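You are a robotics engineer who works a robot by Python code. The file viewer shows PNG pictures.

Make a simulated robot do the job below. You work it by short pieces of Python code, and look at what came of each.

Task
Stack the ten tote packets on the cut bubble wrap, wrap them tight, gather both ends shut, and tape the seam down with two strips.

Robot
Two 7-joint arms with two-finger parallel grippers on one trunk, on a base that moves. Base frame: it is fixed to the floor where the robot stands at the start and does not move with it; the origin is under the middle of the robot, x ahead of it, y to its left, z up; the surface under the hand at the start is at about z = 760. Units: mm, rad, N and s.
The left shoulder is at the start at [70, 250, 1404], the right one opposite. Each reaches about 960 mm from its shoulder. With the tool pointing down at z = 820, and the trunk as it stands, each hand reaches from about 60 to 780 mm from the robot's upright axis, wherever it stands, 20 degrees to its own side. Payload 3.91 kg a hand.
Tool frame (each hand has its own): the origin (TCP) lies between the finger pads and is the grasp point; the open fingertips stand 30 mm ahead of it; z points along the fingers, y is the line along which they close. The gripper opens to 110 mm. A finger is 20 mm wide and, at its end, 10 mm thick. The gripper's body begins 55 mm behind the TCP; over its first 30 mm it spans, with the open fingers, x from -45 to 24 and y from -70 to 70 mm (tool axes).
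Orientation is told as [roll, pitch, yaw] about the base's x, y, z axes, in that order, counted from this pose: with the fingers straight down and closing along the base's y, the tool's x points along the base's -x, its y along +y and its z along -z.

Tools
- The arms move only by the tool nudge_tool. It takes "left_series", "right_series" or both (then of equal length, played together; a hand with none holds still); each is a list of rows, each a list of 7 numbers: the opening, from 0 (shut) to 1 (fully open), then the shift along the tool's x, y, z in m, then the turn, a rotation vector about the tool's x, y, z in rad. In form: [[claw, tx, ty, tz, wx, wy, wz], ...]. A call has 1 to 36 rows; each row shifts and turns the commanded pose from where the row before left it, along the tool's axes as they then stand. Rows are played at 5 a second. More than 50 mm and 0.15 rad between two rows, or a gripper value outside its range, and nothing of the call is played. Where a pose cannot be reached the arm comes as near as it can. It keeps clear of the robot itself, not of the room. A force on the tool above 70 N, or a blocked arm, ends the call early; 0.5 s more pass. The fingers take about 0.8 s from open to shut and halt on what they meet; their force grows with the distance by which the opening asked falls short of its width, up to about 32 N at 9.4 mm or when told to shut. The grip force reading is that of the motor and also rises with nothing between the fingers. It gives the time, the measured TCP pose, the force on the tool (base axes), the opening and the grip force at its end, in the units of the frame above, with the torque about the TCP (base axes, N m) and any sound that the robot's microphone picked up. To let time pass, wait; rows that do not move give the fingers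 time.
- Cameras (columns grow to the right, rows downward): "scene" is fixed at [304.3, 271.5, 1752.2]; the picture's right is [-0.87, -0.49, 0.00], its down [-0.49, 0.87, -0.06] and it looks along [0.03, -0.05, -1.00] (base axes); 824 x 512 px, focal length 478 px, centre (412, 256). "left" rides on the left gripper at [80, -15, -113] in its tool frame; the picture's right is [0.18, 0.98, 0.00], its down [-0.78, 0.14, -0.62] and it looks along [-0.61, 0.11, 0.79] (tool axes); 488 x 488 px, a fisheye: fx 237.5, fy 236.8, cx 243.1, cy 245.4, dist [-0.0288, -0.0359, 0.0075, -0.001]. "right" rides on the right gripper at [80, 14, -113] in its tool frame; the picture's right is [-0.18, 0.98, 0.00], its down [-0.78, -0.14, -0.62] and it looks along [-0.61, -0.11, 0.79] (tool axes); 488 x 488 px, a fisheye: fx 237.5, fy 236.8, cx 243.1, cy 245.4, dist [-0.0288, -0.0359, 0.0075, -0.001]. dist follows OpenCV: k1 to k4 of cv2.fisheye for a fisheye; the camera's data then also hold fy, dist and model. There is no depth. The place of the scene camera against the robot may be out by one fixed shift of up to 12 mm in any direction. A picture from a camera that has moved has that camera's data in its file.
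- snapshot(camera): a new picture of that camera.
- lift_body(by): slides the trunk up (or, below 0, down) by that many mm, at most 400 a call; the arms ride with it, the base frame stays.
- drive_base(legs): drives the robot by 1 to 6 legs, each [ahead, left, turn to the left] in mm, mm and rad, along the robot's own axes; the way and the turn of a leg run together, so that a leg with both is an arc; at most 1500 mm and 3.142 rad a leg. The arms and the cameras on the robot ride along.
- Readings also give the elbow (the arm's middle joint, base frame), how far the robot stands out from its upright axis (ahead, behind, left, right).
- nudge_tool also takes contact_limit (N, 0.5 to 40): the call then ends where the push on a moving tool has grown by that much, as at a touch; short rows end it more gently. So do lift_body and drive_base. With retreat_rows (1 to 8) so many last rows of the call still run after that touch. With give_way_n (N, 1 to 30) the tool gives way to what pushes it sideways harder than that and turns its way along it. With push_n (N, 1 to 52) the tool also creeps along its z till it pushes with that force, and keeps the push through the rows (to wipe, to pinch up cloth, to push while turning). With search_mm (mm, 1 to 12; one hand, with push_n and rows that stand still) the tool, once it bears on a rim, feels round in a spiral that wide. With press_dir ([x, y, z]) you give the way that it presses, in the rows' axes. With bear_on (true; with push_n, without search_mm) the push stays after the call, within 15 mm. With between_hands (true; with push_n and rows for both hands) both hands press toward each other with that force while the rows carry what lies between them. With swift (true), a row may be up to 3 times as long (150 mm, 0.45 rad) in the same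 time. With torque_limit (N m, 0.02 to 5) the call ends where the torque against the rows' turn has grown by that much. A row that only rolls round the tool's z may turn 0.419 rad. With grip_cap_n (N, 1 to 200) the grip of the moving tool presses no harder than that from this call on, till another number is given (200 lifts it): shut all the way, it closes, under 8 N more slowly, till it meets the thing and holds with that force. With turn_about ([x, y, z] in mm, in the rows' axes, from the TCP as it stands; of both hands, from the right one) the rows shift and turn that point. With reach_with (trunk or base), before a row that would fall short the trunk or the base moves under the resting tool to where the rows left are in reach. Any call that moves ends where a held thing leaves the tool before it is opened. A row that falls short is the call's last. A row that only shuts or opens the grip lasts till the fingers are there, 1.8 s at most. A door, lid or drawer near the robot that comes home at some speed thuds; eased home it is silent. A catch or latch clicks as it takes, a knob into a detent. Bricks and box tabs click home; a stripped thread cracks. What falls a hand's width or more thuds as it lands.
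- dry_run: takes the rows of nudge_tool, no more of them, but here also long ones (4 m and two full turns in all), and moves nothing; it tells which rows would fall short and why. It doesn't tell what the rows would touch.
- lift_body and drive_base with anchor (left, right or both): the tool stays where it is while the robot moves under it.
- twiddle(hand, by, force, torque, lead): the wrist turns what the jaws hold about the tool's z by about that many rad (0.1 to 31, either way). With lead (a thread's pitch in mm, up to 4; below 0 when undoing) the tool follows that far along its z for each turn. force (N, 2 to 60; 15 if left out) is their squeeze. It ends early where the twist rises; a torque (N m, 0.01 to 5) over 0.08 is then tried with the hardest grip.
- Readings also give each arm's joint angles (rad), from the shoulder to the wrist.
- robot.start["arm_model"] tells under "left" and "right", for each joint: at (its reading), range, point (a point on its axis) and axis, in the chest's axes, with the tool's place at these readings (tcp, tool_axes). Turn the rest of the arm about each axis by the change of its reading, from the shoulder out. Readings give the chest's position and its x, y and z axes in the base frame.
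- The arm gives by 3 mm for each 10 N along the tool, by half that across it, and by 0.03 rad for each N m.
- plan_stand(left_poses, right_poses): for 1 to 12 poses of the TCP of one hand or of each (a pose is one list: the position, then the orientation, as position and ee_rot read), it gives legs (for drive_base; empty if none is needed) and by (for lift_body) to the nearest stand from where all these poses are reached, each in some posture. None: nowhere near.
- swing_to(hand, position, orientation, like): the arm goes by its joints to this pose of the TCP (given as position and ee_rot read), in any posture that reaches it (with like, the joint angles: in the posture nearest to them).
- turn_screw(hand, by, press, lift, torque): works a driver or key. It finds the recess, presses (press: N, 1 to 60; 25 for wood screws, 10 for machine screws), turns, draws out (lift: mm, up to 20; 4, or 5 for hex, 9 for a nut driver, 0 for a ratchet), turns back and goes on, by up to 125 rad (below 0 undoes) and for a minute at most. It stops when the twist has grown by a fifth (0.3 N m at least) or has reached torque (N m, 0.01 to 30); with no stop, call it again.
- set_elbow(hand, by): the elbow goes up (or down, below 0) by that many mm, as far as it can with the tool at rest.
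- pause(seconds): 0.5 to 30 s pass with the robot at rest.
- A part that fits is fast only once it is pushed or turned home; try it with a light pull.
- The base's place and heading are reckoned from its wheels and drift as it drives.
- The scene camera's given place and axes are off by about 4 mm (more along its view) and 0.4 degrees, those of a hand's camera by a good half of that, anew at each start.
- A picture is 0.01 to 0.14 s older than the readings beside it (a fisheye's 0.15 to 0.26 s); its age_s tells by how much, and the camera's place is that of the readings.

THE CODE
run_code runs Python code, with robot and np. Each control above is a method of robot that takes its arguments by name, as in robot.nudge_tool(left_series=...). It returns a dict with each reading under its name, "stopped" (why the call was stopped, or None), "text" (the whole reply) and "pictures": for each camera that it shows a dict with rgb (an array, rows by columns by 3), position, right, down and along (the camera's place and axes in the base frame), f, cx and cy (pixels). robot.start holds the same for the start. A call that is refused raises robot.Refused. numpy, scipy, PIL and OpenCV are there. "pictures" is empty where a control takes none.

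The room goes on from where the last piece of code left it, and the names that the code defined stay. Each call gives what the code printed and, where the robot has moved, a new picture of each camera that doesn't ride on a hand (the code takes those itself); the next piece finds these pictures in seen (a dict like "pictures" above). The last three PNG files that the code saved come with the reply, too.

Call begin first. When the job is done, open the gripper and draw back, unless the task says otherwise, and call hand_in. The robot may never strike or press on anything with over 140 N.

Request:
begin()

```text
The code runs in /workdir/runs/start0.
t: 0.0
left_position: [385.5, 445.2, 988.1]
left_ee_rot: [-0.003, 0.001, 0.0]
left_force: [0.1, 0.5, -0.4]
left_moment: [-0.03, 0.01, -0.01]
left_width: 110.1
left_grip_force: 0.0
left_joint angles: [-0.229, 0.841, 0.058, 2.061, 0.84, -1.712, 0.326]
left_elbow: [28.3, 550.1, 1140.9]
right_position: [500.9, 7.4, 1108.8]
right_ee_rot: [-0.002, 0.001, 0.001]
right_force: [-0.5, 0.5, -0.5]
right_moment: [0.04, 0.01, -0.01]
right_width: 110.0
right_grip_force: 0.1
right_joint angles: [1.119, 0.304, -1.321, 1.808, -1.974, 1.761, -1.731]
right_elbow: [421.8, -349.5, 1238.5]
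trunk travel left (down, up): [-839.0, 101.0]
robot x, y, heading: [-1.2, -3.9, 0.001]
stands out: [546.0, 290.0, 634.0, 418.0]
chest position: [4.1, 2.2, 1403.8]
chest axes: [[1.0, 0.0, -0.0029], [0.0, 1.0, -0.0014], [0.0029, 0.0014, 1.0]]
at 0 s; pictures: scene
```

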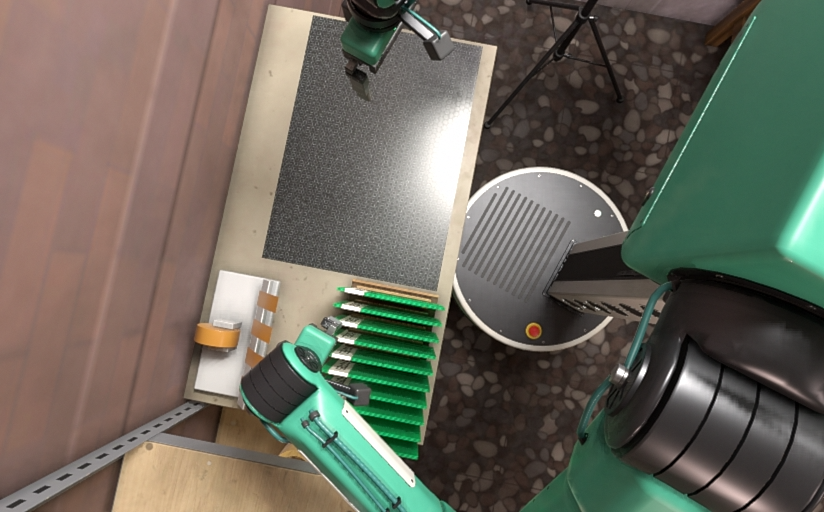

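```python
from PIL import Image
import cv2, json
print(robot.start.keys())
print(robot.start['arm_model'])
for c in ['scene','left','right']:
    r=robot.snapshot(camera=c)
    p=r['pictures'][c]
    print(c,{k:v for k,v in p.items() if k!='rgb'})
    im=Image.fromarray(p['rgb'])
    im=im.resize((im.width*2,im.height*2),Image.LANCZOS)
    im.save(f'{c}.png')
print(r.keys())
```

```text
dict_keys(['stopped', 'text', 't', 'left_position', 'left_ee_rot', 'left_force', 'left_moment', 'left_width', 'left_grip_force', 'left_joint angles', 'left_elbow', 'right_position', 'right_ee_rot', 'right_force', 'right_moment', 'right_width', 'right_grip_force', 'right_joint angles', 'right_elbow', 'trunk travel left (down, up)', 'robot x, y, heading', 'stands out', 'chest position', 'chest axes', 'pictures', 'arm_model'])
{'left': {'at': [-0.22899, 0.84038, 0.0569, 2.06071, 0.83933, -1.71164, 0.32585], 'range': [[-1.15192, 2.96706], [-0.40143, 2.56563], [-2.56563, 2.56563], [0.03491, 2.51327], [-2.86234, 2.86234], [-2.00713, 2.00713], [-3.00197, 3.00197]], 'point': [[65.9, 172.5, 0.8], [65.9, 248.1, 0.9], [48.0, 337.6, -77.0], [25.7, 547.2, -262.4], [143.3, 523.1, -258.5], [379.1, 443.3, -222.2], [379.4, 443.4, -277.2]], 'axis': [[0.0, -1.0, -0.0014], [0.9745, 0.0003, -0.2242], [0.1496, -0.7458, 0.6491], [-0.1113, -0.6651, -0.7385], [-0.9373, 0.3172, -0.1444], [-0.3201, -0.9474, -0.0031], [-0.0048, -0.0017, 1.0]], 'slides': [False, False, False, False, False, False, False], 'tcp': [380.1, 443.6, -412.2], 'tool_axes': [[-1.0, -0.0001, -0.0048], [-0.0001, 1.0, 0.0017], [0.0048, 0.0017, -1.0]]}, 'right': {'at': [1.11858, 0.30439, -1.32209, 1.80746, -1.97344, 1.76086, -1.73206], 'range': [[-1.15192, 2.96706], [-0.40143, 2.56563], [-2.56563, 2.56563], [0.03491, 2.51327], [-2.86234, 2.86234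], [-2.00713, 2.00713], [-3.00197, 3.00197]], 'point': [[65.9, -176.3, 0.3], [65.9, -251.9, 0.2], [169.0, -287.8, -49.6], [417.0, -353.1, -163.8], [454.0, -239.9, -148.7], [493.5, 3.9, -100.6], [493.8, 4.0, -155.6]], 'axis': [[0.0, -1.0, -0.0014], [-0.4343, 0.0012, -0.9008], [0.8593, -0.2992, -0.4148], [0.3545, -0.2361, 0.9048], [0.1568, 0.9689, 0.1914], [-0.987, 0.1606, -0.0045], [0.0048, 0.0018, -1.0]], 'slides': [False, False, False, False, False, False, False], 'tcp': [494.4, 4.3, -290.6], 'tool_axes': [[-1.0, 0.0, -0.0048], [0.0, 1.0, 0.0018], [0.0048, 0.0018, -1.0]]}}
scene {'position': array([ 304.3,  271.5, 1752.2]), 'right': array([-0.872 , -0.4895,  0.    ]), 'down': array([-0.4885,  0.8704, -0.0617]), 'along': array([ 0.0302, -0.0538, -0.9981]), 'f': 478.0, 'cx': 412.0, 'cy': 256.0, 'age_s': 0.054}
left {'position': array([ 304.8,  430.8, 1100.5]), 'right': array([-0.178 ,  0.9841, -0.0021]), 'down': array([0.7759, 0.1416, 0.6148]), 'along': array([ 0.6053,  0.1077, -0.7887]), 'f': 237.5, 'cx': 243.1, 'cy': 245.4, 'fy': 236.8, 'dist': array([-0.0288, -0.0359,  0.0075, -0.001 ]), 'model': 'fisheye', 'age_s': 0.209}
right {'position': array([ 421.1,   21.5, 1223. ]), 'right': array([ 0.1781,  0.984 , -0.0023]), 'down': array([ 0.7751, -0.1389,  0.6164]), 'along': array([ 0.6062, -0.1115, -0.7874]), 'f': 237.5, 'cx': 243.1, 'cy': 245.4, 'fy': 236.8, 'dist': array([-0.0288, -0.0359,  0.0075, -0.001 ]), 'model': 'fisheye', 'age_s': 0.181}
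dict_keys(['stopped', 'text', 'taken', 'pictures'])
at 0 s; pictures: scene.png, left.png, right.png
```

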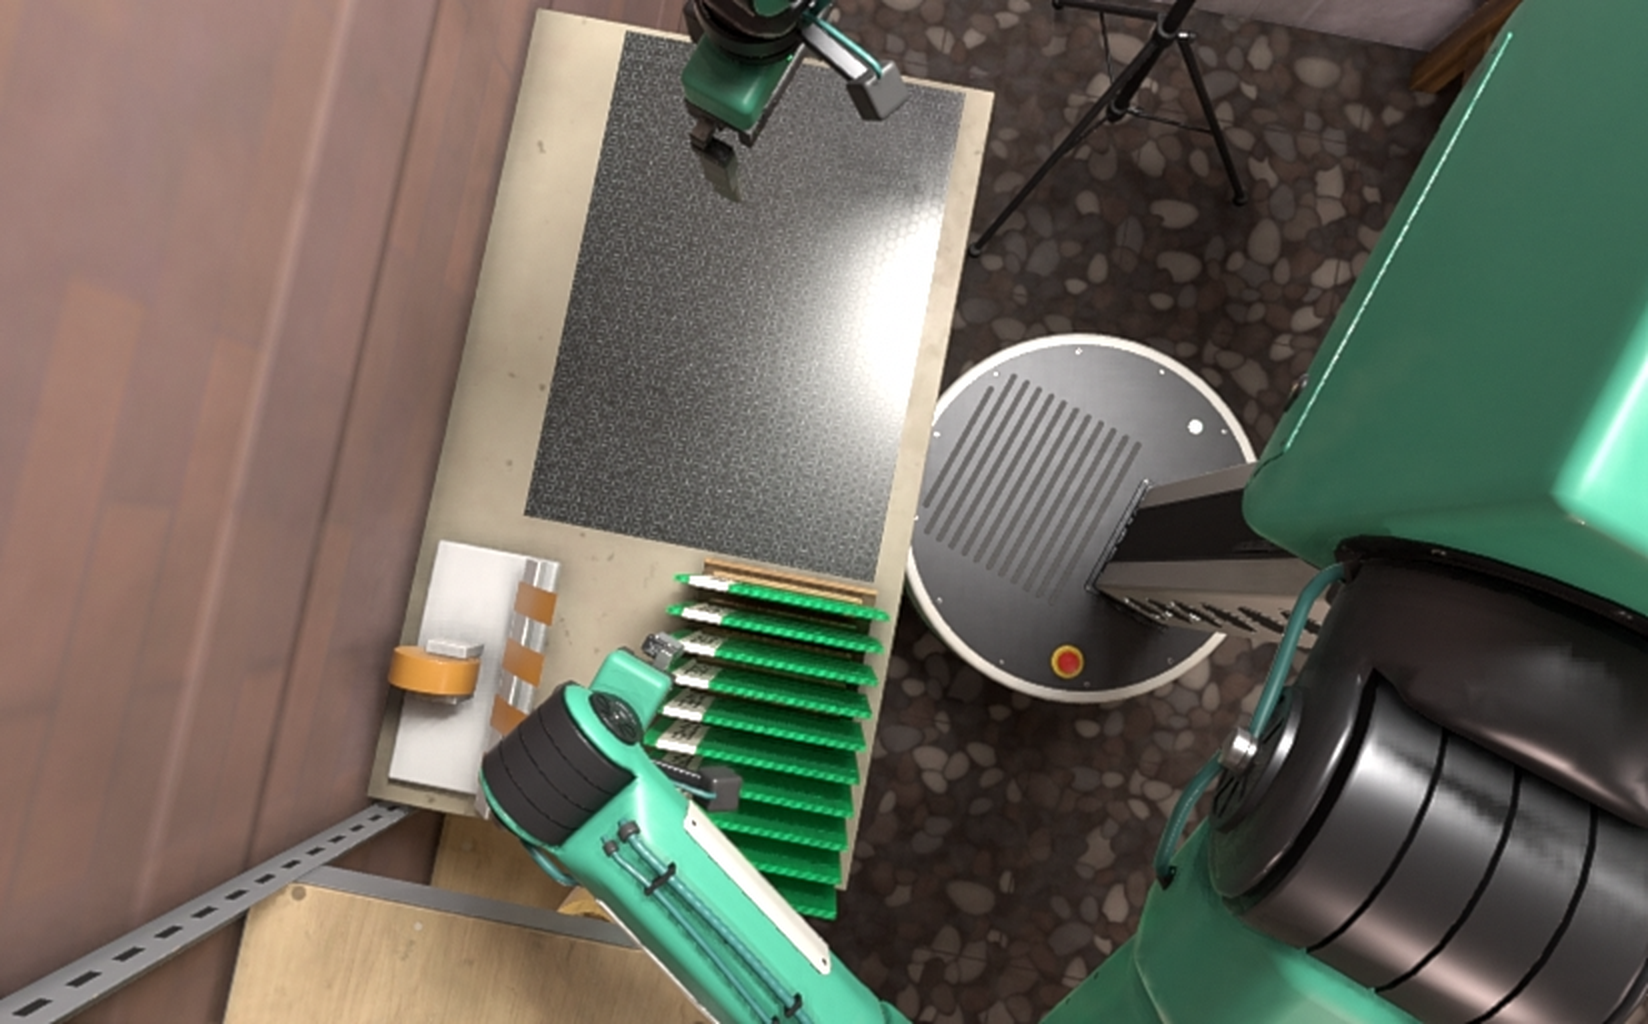

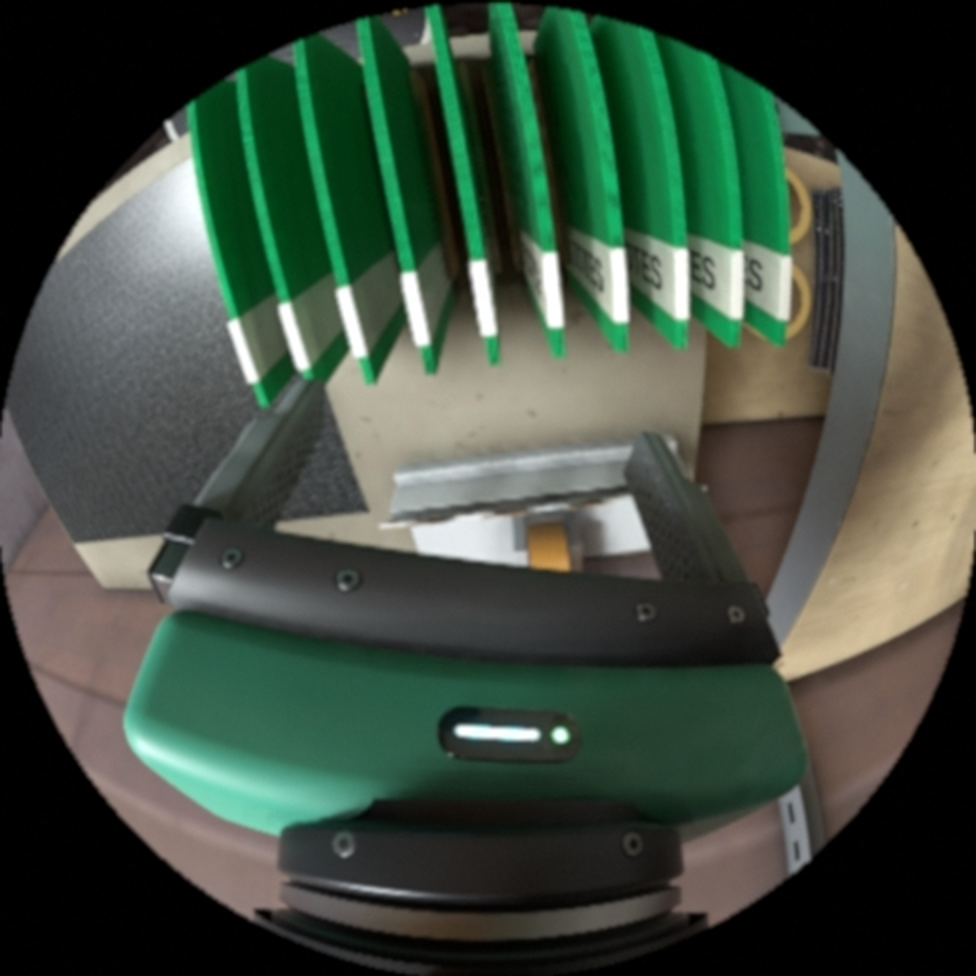

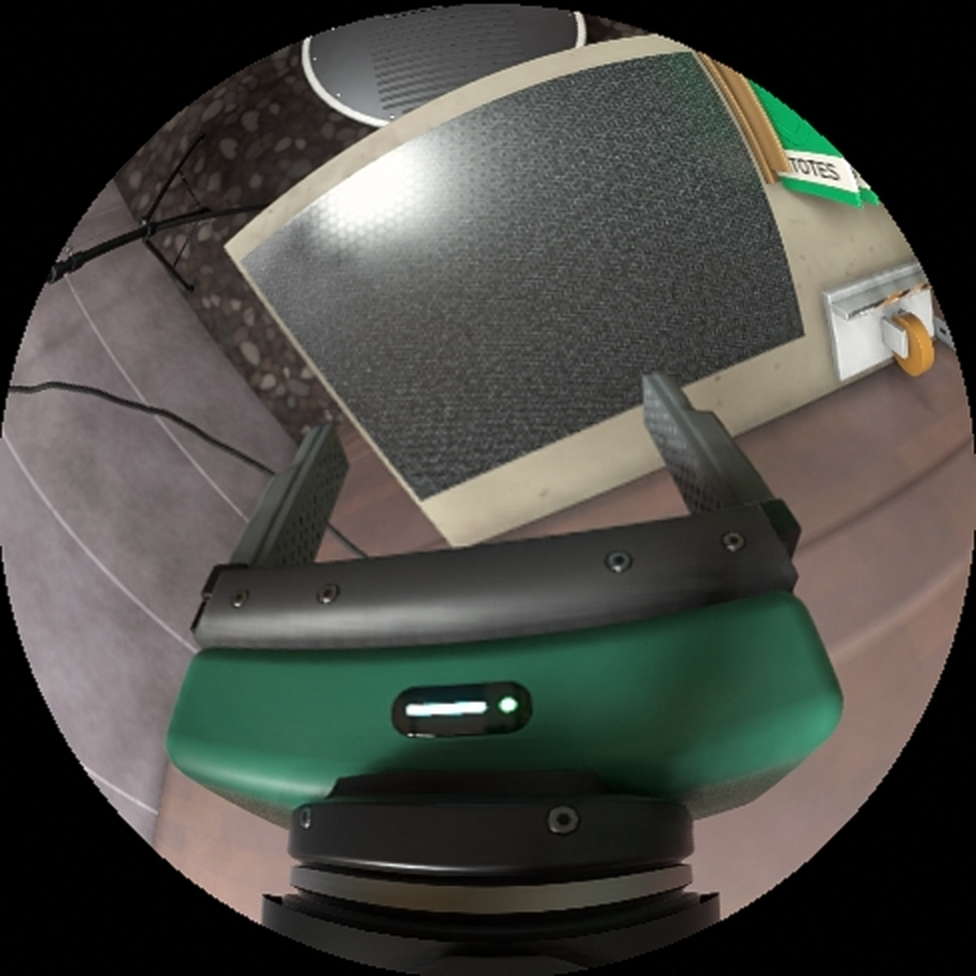

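```python
from scipy.spatial.transform import Rotation as Rot
import time
np.set_printoptions(precision=1,suppress=True,linewidth=160)
def proj(p,P):
    P=np.asarray(P,float); d=P-p['position']
    x=d@p['right']; y=d@p['down']; z=d@p['along']
    if p.get('model')=='fisheye':
        r=np.hypot(x,y)+1e-9; th=np.arctan2(r,z); k=p['dist']
        td=th*(1+k[0]*th**2+k[1]*th**4+k[2]*th**6+k[3]*th**8)
        td=np.where(th>1.45,10,td)
        return np.stack([p['cx']+p['f']*td*x/r,p['cy']+p['fy']*td*y/r],-1)
    return np.stack([p['cx']+p['f']*x/z,p['cy']+p['f']*y/z],-1)
def ray(p,uv):
    u,v=uv
    if p.get('model')=='fisheye':
        a=(u-p['cx'])/p['f']; b=(v-p['cy'])/p['fy']; td=np.hypot(a,b)+1e-12; k=p['dist']; th=td
        for i in range(30):
            f=th*(1+k[0]*th**2+k[1]*th**4+k[2]*th**6+k[3]*th**8)-td
            g=1+3*k[0]*th**2+5*k[1]*th**4+7*k[2]*th**6+9*k[3]*th**8
            th-=f/g
        d=np.sin(th)*(a/td*p['right']+b/td*p['down'])+np.cos(th)*p['along']
    else:
        d=(u-p['cx'])/p['f']*p['right']+(v-p['cy'])/p['f']*p['down']+p['along']
    return d/np.linalg.norm(d)
def onz(p,uv,z):
    d=ray(p,uv); t=(z-p['position'][2])/d[2]; return p['position']+t*d
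def tri(obs):
    A=np.zeros((3,3)); b=np.zeros(3)
    for p,uv in obs:
        d=ray(p,uv); M=np.eye(3)-np.outer(d,d); A+=M; b+=M@p['position']
    X=np.linalg.solve(A,b)
    res=[np.linalg.norm((np.eye(3)-np.outer(ray(p,uv),ray(p,uv)))@(X-p['position'])) for p,uv in obs]
    return X,np.array(res)
def snap(c):
    return robot.snapshot(camera=c)['pictures'][c]
def save(p,name,s=2,crop=None):
    rgb=p['rgb'] if isinstance(p,dict) else p
    im=Image.fromarray(rgb)
    if crop: im=im.crop(crop)
    im=im.resize((int(im.width*s),int(im.height*s)),Image.BICUBIC); im.save(name)
S0=snap('scene');L0=snap('left');R0=snap('right')
for n,uv in dict(t1=(539,10),t2=(993,93),t3=(369,796),t4=(846,888),w1=(625,31),w2=(965,93),w3=(524,514),w4=(873,581)).items():
    print(n,onz(S0,np.array(uv)/2-0.25,760))
print(tri([(S0,(524/2,514/2)),(R0,(804/2,334/2))]))
print(tri([(S0,(625/2,31/2)),(R0,(421/2,500/2))]))
print(tri([(S0,(965/2,93/2)),(R0,(241/2,262/2))]))
print(tri([(S0,(524/2,514/2)),(L0,(367/2,511/2))]))
print('pk',tri([(S0,(676/2,578/2)),(L0,(264/2,406/2))]))
print('pk',tri([(S0,(676/2,578/2)),(R0,(861/2,206/2))]))
save(S0,'a.png',5,(180,260,460,470))
```

```text
t1 [ 866.7 -103.7  760. ]
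t2 [ 397.1 -261.9  760. ]
t3 [598.  698.6 760. ]
t4 [128.4 540.4 760. ]
w1 [ 774.4 -128.7  760. ]
w2 [ 423.2 -247.2  760. ]
w3 [606.  372.3 760. ]
w4 [255.8 255.4 760. ]
(array([607. , 372.2, 761. ]), array([1.9, 1.9]))
(array([ 768. , -123.8,  772.3]), array([0.2, 0.2]))
(array([ 431.5, -286.3,  685.1]), array([0.1, 0.1]))
(array([601.8, 371. , 770.7]), array([0.5, 0.5]))
pk (array([415.7, 341.3, 912.8]), array([1.6, 1.6]))
pk (array([419.9, 341.8, 899.8]), array([3.8, 3.8]))
at 0 s; pictures: a.png
```

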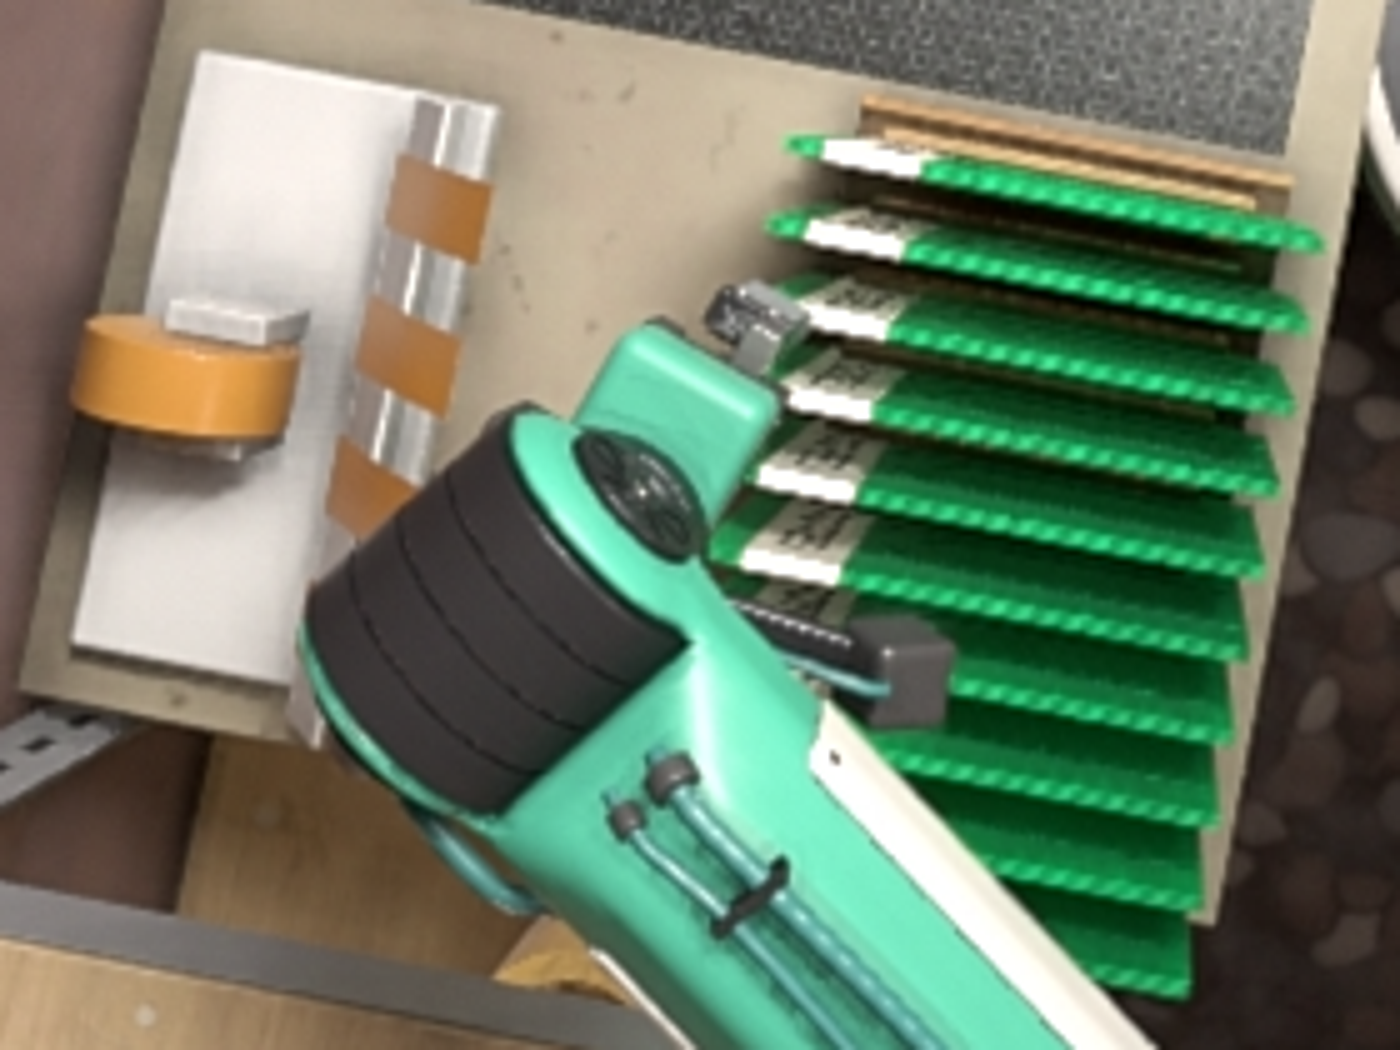

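```python
A=np.radians(18.6)
RT=Rot.from_euler('z',A).as_matrix()   # table frame -> base
def B(p): return np.asarray(p,float)@RT.T
def T(p): return np.asarray(p,float)@RT
D0=np.diag([-1.,1,-1])
ST=dict(robot.start)
def upd(r):
    for k,v in r.items():
        if k not in('pictures',): ST[k]=v
    return r
def pose(h):
    "table frame pose"
    return T(ST[h+'_position']), RT.T@Rot.from_euler('xyz',ST[h+'_ee_rot']).as_matrix()@D0
def ori(roll=0,pitch=0,yaw=0,order='xyz'):
    return Rot.from_euler(order,[roll,pitch,yaw],degrees=True).as_matrix()@D0
def axes(z,y):
    z=np.array(z,float);z/=np.linalg.norm(z);y=np.array(y,float);y-=z*(y@z);y/=np.linalg.norm(y)
    return np.stack([np.cross(y,z),y,z],1)
GR={'left':1.0,'right':1.0}
def show(h=None):
    for h in ([h] if h else ['left','right']):
        p,R=pose(h)
        print(h,'p',p,'z',np.round(R[:,2],2).tolist(),'y',np.round(R[:,1],2).tolist(),'F',T(ST[h+'_force']),'w',ST[h+'_width'],'gf',ST[h+'_grip_force'],'elb',T(ST[h+'_elbow']),'q',np.round(ST[h+'_joint angles'],2).tolist())
def mkrows(h,wps,step=40,astep=0.12,ns=None,start=None):
    "wps: list of (pos,R,grip_mm or None)"
    p,R=start if start is not None else pose(h); rows=[]; g=GR[h]; nn=[]
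    for i,w in enumerate(wps):
        p1=p if w[0] is None else np.array(w[0],float); R1=R if (len(w)<2 or w[1] is None) else w[1]
        if len(w)>2 and w[2] is not None: g=min(1,w[2]/110.)
        rv=Rot.from_matrix(R.T@R1).as_rotvec()
        n=max(1,int(np.ceil(np.linalg.norm(p1-p)/step)),int(np.ceil(np.linalg.norm(rv)/astep)))
        if len(w)>3: n=max(n,w[3])
        if ns is not None: n=ns[i]
        nn.append(n)
        dp=(p1-p)/n; dR=Rot.from_rotvec(rv/n).as_matrix()
        for k in range(n):
            rows.append([g]+list(R.T@dp/1000)+list(rv/n)); R=R@dR
        p=p1;R=R1
    return [[float(x) for x in r] for r in rows],nn
def play(L=None,R=None,quiet=False,**kw):
    n=len(L) if L else len(R); r=None
    for i in range(0,n,36):
        a={}
        if L: a['left_series']=L[i:i+36]
        if R: a['right_series']=R[i:i+36]
        r=upd(robot.nudge_tool(**a,**kw))
        if L: GR['left']=a['left_series'][-1][0]
        if R: GR['right']=a['right_series'][-1][0]
        extra=[l for l in r['text'].split('\n') if not l.startswith(('t:','left_','right_','trunk travel','robot x','stands out','chest '))]
        if r['stopped'] or extra: print('STOP:',r['stopped'],extra)
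        if r['stopped']: break
    return r
def go(h,*wps,step=40,astep=0.12,quiet=False,**kw):
    rows,_=mkrows(h,wps,step,astep)
    r=play(L=rows,**kw) if h=='left' else play(R=rows,**kw)
    if not quiet: show(h)
    return r
def go2(wl,wr,step=40,astep=0.12,quiet=False,**kw):
    _,a=mkrows('left',wl,step,astep);_,b=mkrows('right',wr,step,astep)
    ns=[max(x,y) for x,y in zip(a,b)]
    r=play(mkrows('left',wl,ns=ns)[0],mkrows('right',wr,ns=ns)[0],**kw)
    if not quiet: show()
    return r
def dry(h,*wps,step=150,astep=0.4):
    rows,_=mkrows(h,wps,step,astep)
    r=robot.dry_run(**{h+'_series':rows}); print(r['text']); return r
def tcam(p):
    q=dict(p)
    for k in('position','right','down','along'): q[k]=T(p[k])
    return q
def snap(c): return tcam(robot.snapshot(camera=c)['pictures'][c])
S0=snap('scene');L0=snap('left');R0=snap('right')
def ortho(p,z,u0,u1,v0,v1,s=2,name=None,grid=50):
    "image: up=+u, left=+v"
    us=np.arange(u1,u0,-1/s);vs=np.arange(v1,v0,-1/s)
    V,U=np.meshgrid(vs,us);P=np.stack([U,V,np.full_like(U,z)],-1)
    uv=proj(p,P).astype(np.float32)
    im=cv2.remap(p['rgb'],uv[...,0],uv[...,1],cv2.INTER_CUBIC)
    if grid:
        ov=im.copy()
        for u in range(int(np.ceil(u0/grid))*grid,int(u1)+1,grid):
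            y=int(round((u1-u)*s));cv2.line(ov,(0,y),(im.shape[1],y),(255,255,0),1)
        for v in range(int(np.ceil(v0/grid))*grid,int(v1)+1,grid):
            x=int(round((v1-v)*s));cv2.line(ov,(x,0),(x,im.shape[0]),(255,255,0),1)
        im=cv2.addWeighted(im,0.75,ov,0.25,0)
        for u in range(int(np.ceil(u0/grid))*grid,int(u1)+1,grid):
            y=int(round((u1-u)*s));cv2.putText(im,str(u),(2,y-2),0,0.45,(255,60,60),1,cv2.LINE_AA)
        for v in range(int(np.ceil(v0/grid))*grid,int(v1)+1,grid):
            x=int(round((v1-v)*s));cv2.putText(im,str(v),(x+2,14),0,0.45,(255,60,60),1,cv2.LINE_AA)
    if name: Image.fromarray(im).save(name)
    return im
print('shelf',tri([(S0,(305/2,872/2)),(L0,(778/2,655/2))]))
show()
ortho(S0,760,250,850,-420,560,1.5,'a.png');
```

```text
shelf (array([749.7, 492.4, 940.8]), array([7.2, 7.2]))
left p [507.4 299.  988.1] z [-0.0, -0.0, -1.0] y [0.32, 0.95, -0.0] F [ 0.3  0.4 -0.4] w 110.1 gf 0.0 elb [ 202.3  512.3 1140.9] q [-0.23, 0.84, 0.06, 2.06, 0.84, -1.71, 0.33]
right p [ 477.1 -152.8 1108.8] z [-0.0, -0.0, -1.0] y [0.32, 0.95, -0.0] F [-0.3  0.6 -0.5] w 110.0 gf 0.1 elb [ 288.3 -465.8 1238.5] q [1.12, 0.3, -1.32, 1.81, -1.97, 1.76, -1.73]
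at 0 s; pictures: a.png
```

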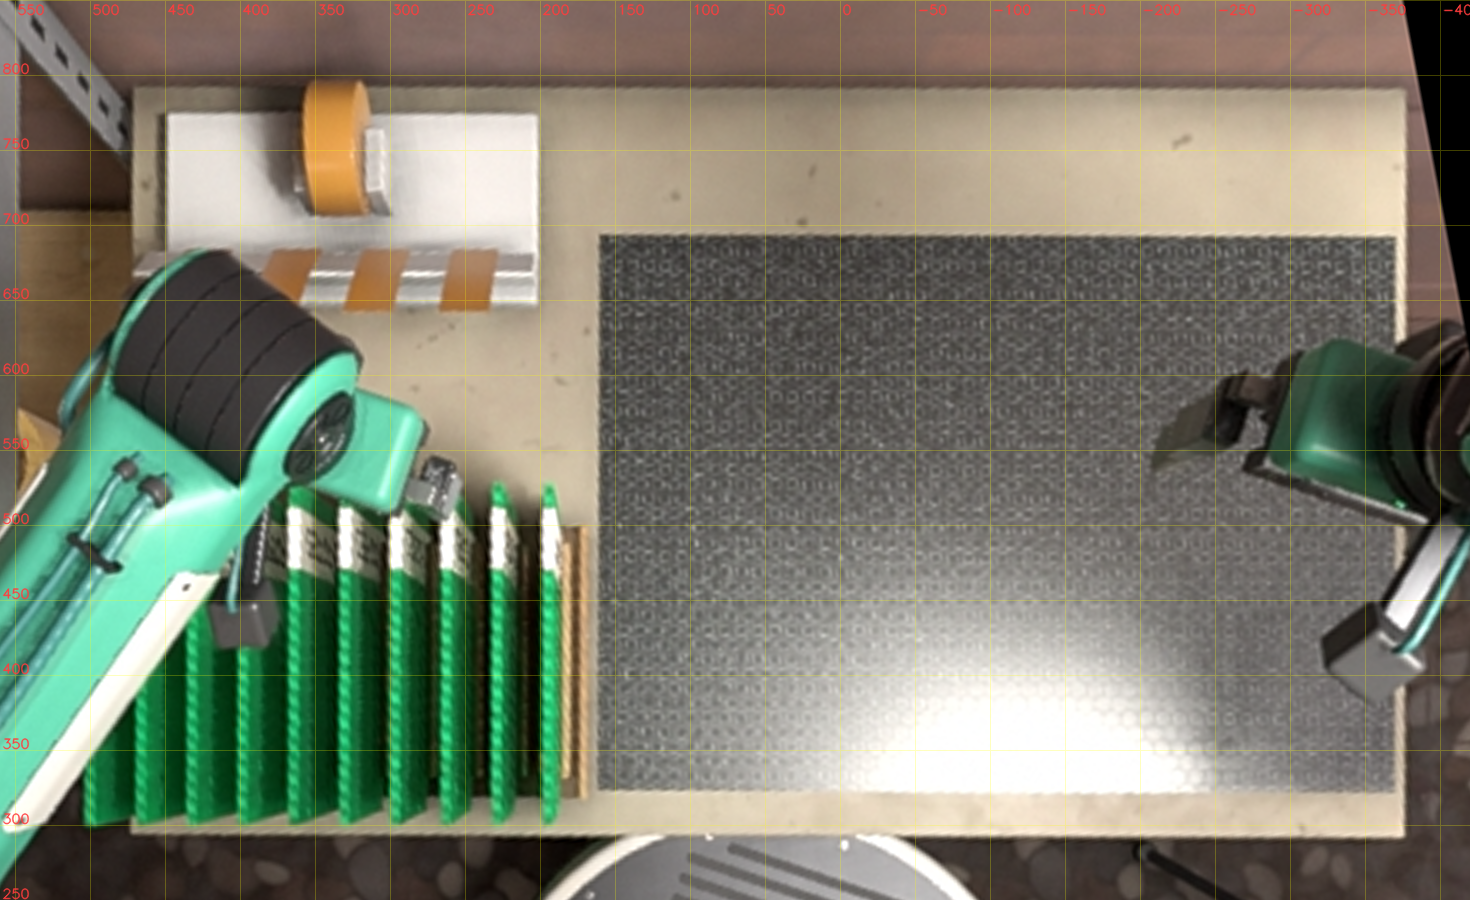

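```python
go2([((560,150,1020),ori(0,0,0))],[((480,-230,1100),ori(0,0,0))])
S1=snap('scene');L1=snap('left');save(L1,'a.png')
ortho(S1,760,250,850,100,600,2,'b.png');
```

```text
STOP: stopped in row 5 (left hand): the arm was blocked (forearm on something outside); the commanded pose is now the measured one ["left joints allow a turn about the tool's z of: [3.84, -2.618]", "right joints allow a turn about the tool's z of: [5.061, -1.047]", 'the left forearm leant on something, up to 37 N', 'stops so far: 1', 'stopped in row 5 (left hand): the arm was blocked (forearm on something outside); the commanded pose is now the measured one']
left p [ 534.3  218.2 1003.8] z [-0.0, 0.0, -1.0] y [0.14, 0.99, 0.0] F [ 0.5  1.1 -0.1] w 110.1 gf 0.1 elb [ 274.2  475.3 1127.8] q [0.08, 0.82, -0.25, 2.03, 0.84, -1.79, 0.69]
right p [ 477.7 -196.8 1104.6] z [0.01, -0.0, -1.0] y [0.14, 0.99, -0.0] F [-0.6 -0.6  0.6] w 110.0 gf 0.0 elb [ 265.8 -496.6 1247.3] q [1.13, 0.4, -1.33, 1.83, -1.95, 1.72, -1.98]
at 1 s; pictures: scene, a.png, b.png
```

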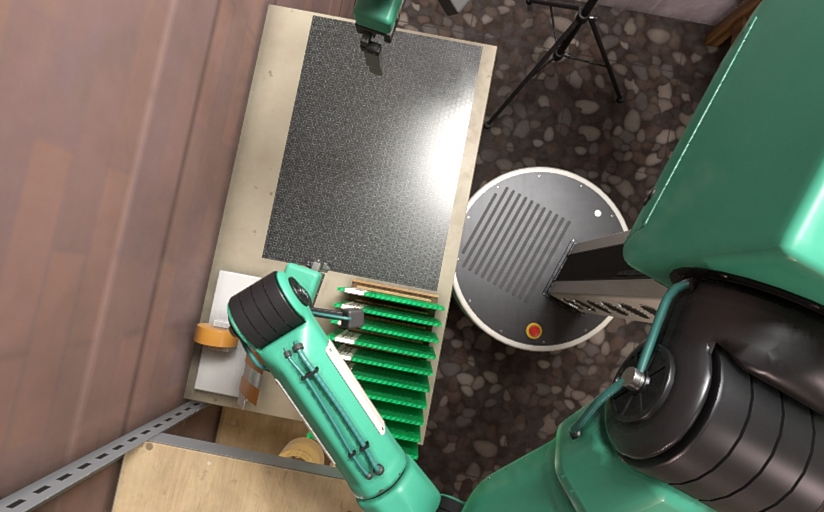

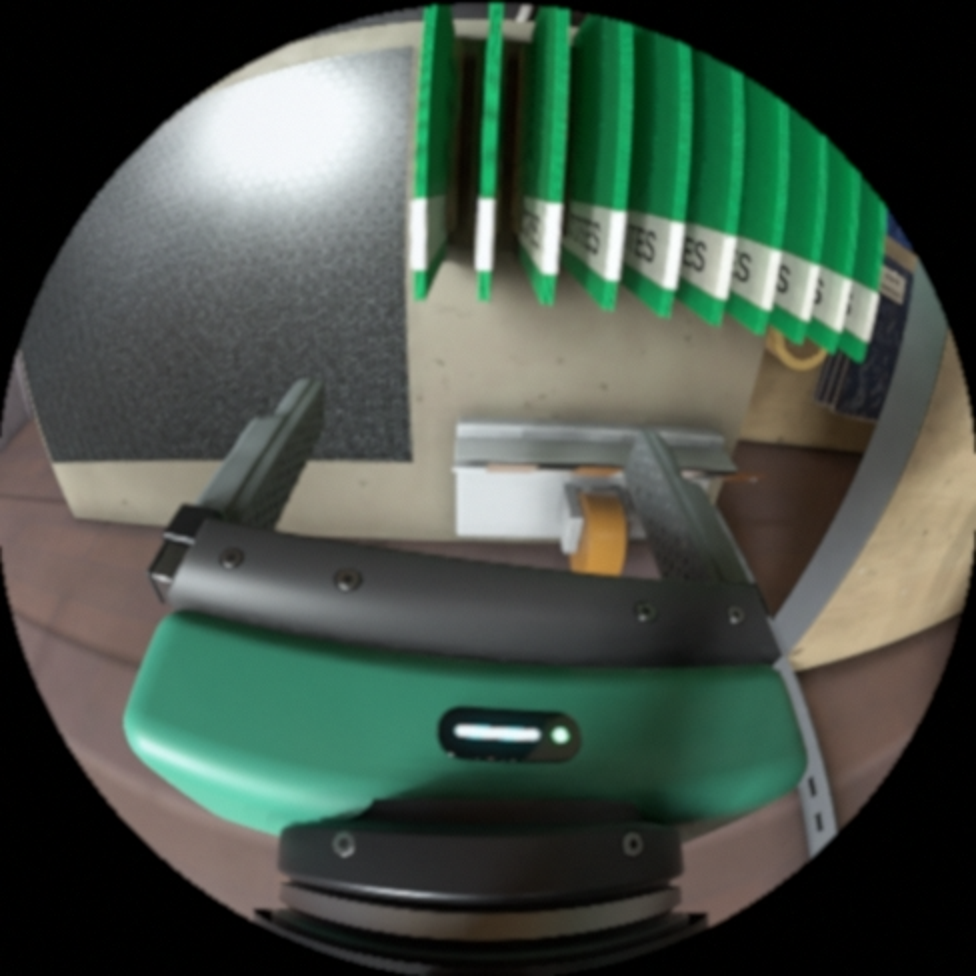

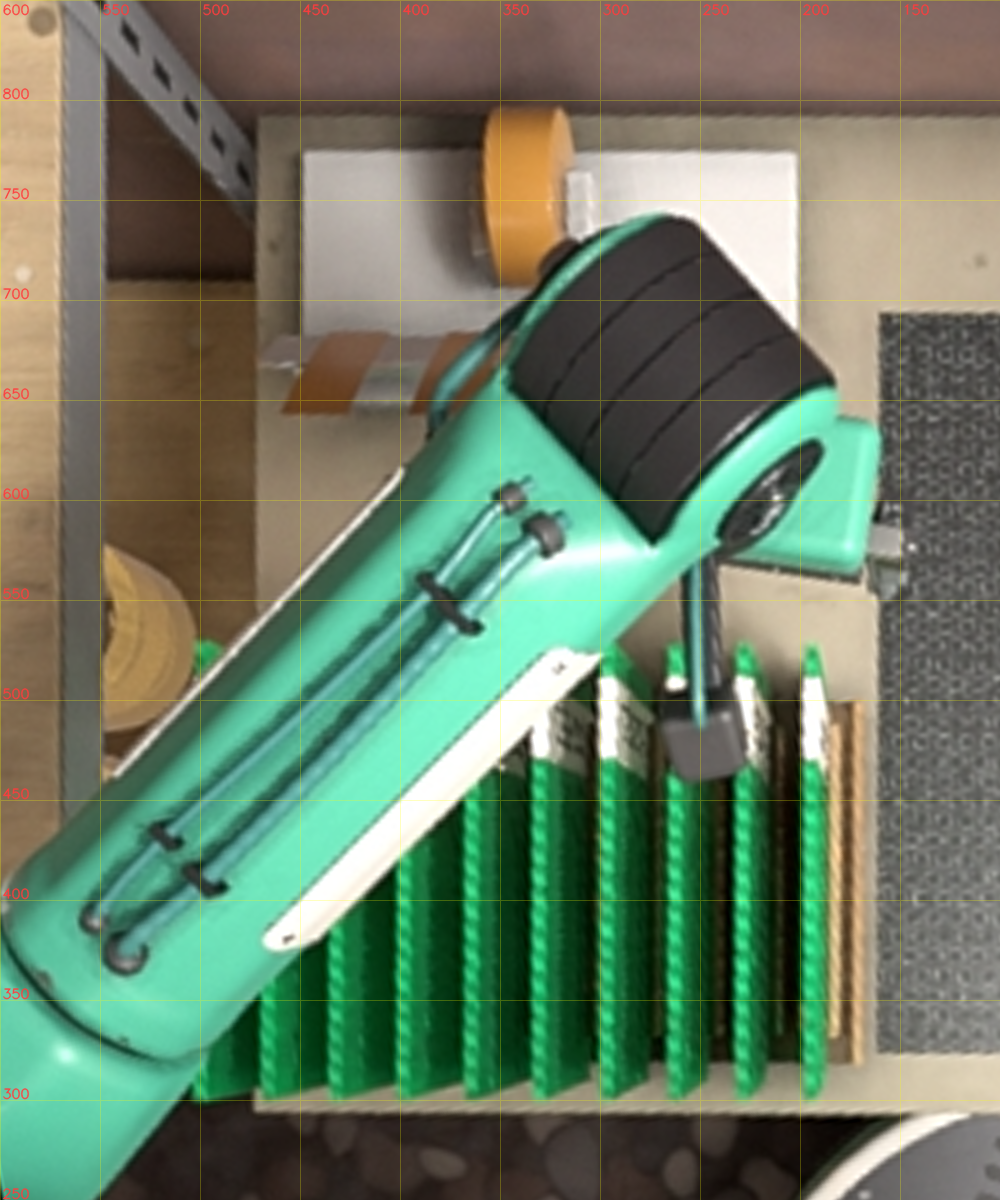

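```python
def play(L=None,R=None,quiet=False,**kw):
    n=len(L) if L else len(R); r=None
    for i in range(0,n,36):
        a={}
        if L: a['left_series']=L[i:i+36]
        if R: a['right_series']=R[i:i+36]
        r=upd(robot.nudge_tool(**a,**kw))
        if L: GR['left']=a['left_series'][-1][0]
        if R: GR['right']=a['right_series'][-1][0]
        extra=[l for l in r['text'].split('\n') if not l.startswith(('t:','left_','right_','trunk travel','robot x','stands out','chest ','left joints allow','right joints allow','stops so far'))]
        if r['stopped'] or extra: print('NOTE:',extra if extra else r['stopped'])
        if r['stopped']: break
    return r
go('left',((512,250,1000),ori(0,0,-12)),step=15)
Rl=axes((0,0.87,-0.5),(1,0,0))
dry('right',((400,-120,1120),Rl))
```

```text
NOTE: ['the left forearm leant on something, up to 7 N']
left p [514.1 250.2 999.5] z [0.0, 0.0, -1.0] y [0.21, 0.98, 0.0] F [-0.2  0.7 -0.1] w 110.1 gf 0.0 elb [ 246.5  510.  1153.9] q [-0.06, 0.91, -0.17, 2.09, 0.88, -1.71, 0.62]
every row is in reach
at 2 s; pictures: scene
```

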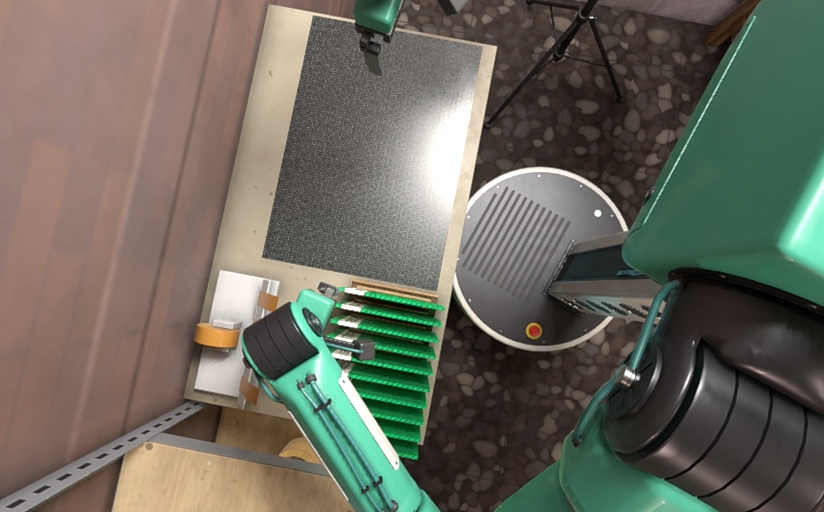

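```python
go('right',((400,-120,1120),Rl))
R1=snap('right');save(np.rot90(R1['rgb'],0).copy(),'a.png')
```

```text
NOTE: ['the right upper arm leant on something, up to 10 N']
right p [ 399.4 -120.7 1119.3] z [-0.0, 0.87, -0.49] y [1.0, 0.0, 0.0] F [-0.2 -0.7  0.5] w 110.0 gf 0.1 elb [ 115.3 -507.  1117.1] q [0.58, 0.55, -0.89, 2.0, -1.52, 1.17, -0.91]
at 6 s; pictures: scene, a.png
```

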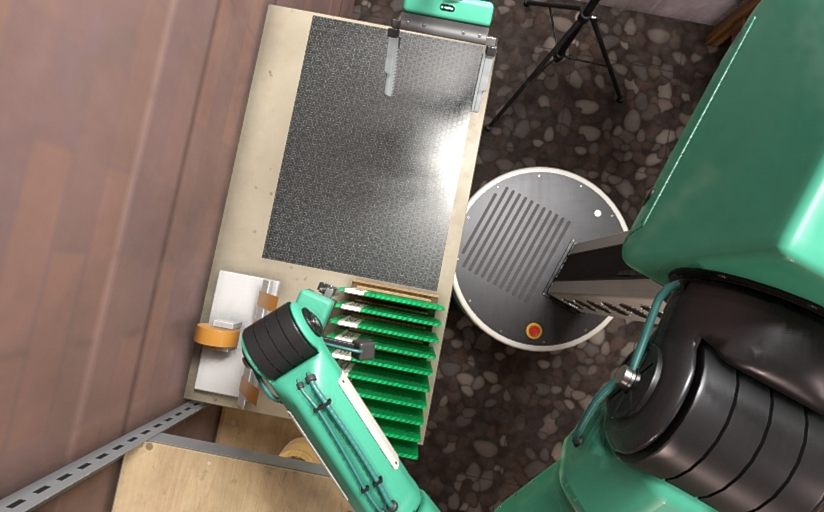

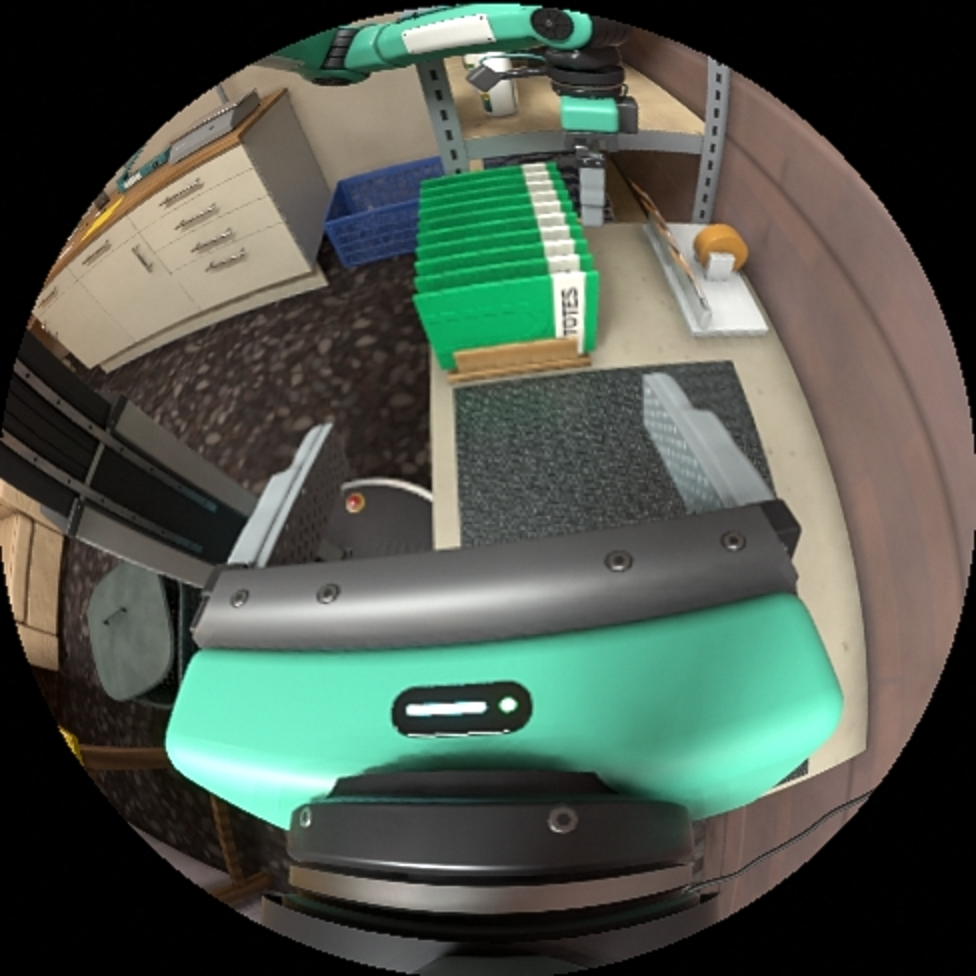

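```python
S2=snap('scene')
c=(470,0,660,150)
a=np.array(Image.fromarray(S0['rgb']).crop(c).resize((760,600),Image.BICUBIC));b=np.array(Image.fromarray(S2['rgb']).crop(c).resize((760,600),Image.BICUBIC))
g=lambda x:(255*(x/255.)**0.55).astype(np.uint8)
Image.fromarray(g(np.hstack([a,b]))).save('a.png')
save(g(R0['rgb']),'b.png',5,(0,50,170,230))
save(R1,'c.png',5,(140,0,400,170))
print(onz(S0,(487,125),0),onz(S0,(619,101),0))
print(ST['text'])
```

```text
[ 210.9 -480.     0. ] [-259.1 -662.2    0. ]
t: 5.7
left_position: [407.5, 401.3, 999.4]
left_ee_rot: [0.004, 0.0, 0.12]
left_force: [-0.8, 0.0, -0.5]
left_moment: [-0.01, -0.01, 0.03]
left_width: 110.1
left_grip_force: 0.2
left_joint angles: [-0.058, 0.906, -0.169, 2.084, 0.876, -1.709, 0.618]
left_elbow: [75.8, 563.4, 1153.4]
right_position: [417.0, 13.0, 1119.3]
right_ee_rot: [0.0, 1.053, -1.245]
right_force: [0.0, -0.7, 0.5]
right_moment: [0.0, 0.0, 0.02]
right_width: 110.0
right_grip_force: 0.1
right_joint angles: [0.576, 0.545, -0.892, 1.995, -1.525, 1.166, -0.908]
right_elbow: [271.0, -443.7, 1117.1]
right joints allow a turn about the tool's z of: [3.84, -2.094]
the right upper arm leant on something, up to 10 N
trunk travel left (down, up): [-838.0, 102.0]
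robot x, y, heading: [-1.4, -3.9, 0.003]
stands out: [533.0, 290.0, 651.0, 526.0]
chest position: [3.6, 1.6, 1402.2]
chest axes: [[1.0, 0.0024, -0.0027], [-0.0024, 1.0, -0.0007], [0.0027, 0.0007, 1.0]]
stops so far: 1
at 6 s; pictures: a.png, b.png, c.png
```

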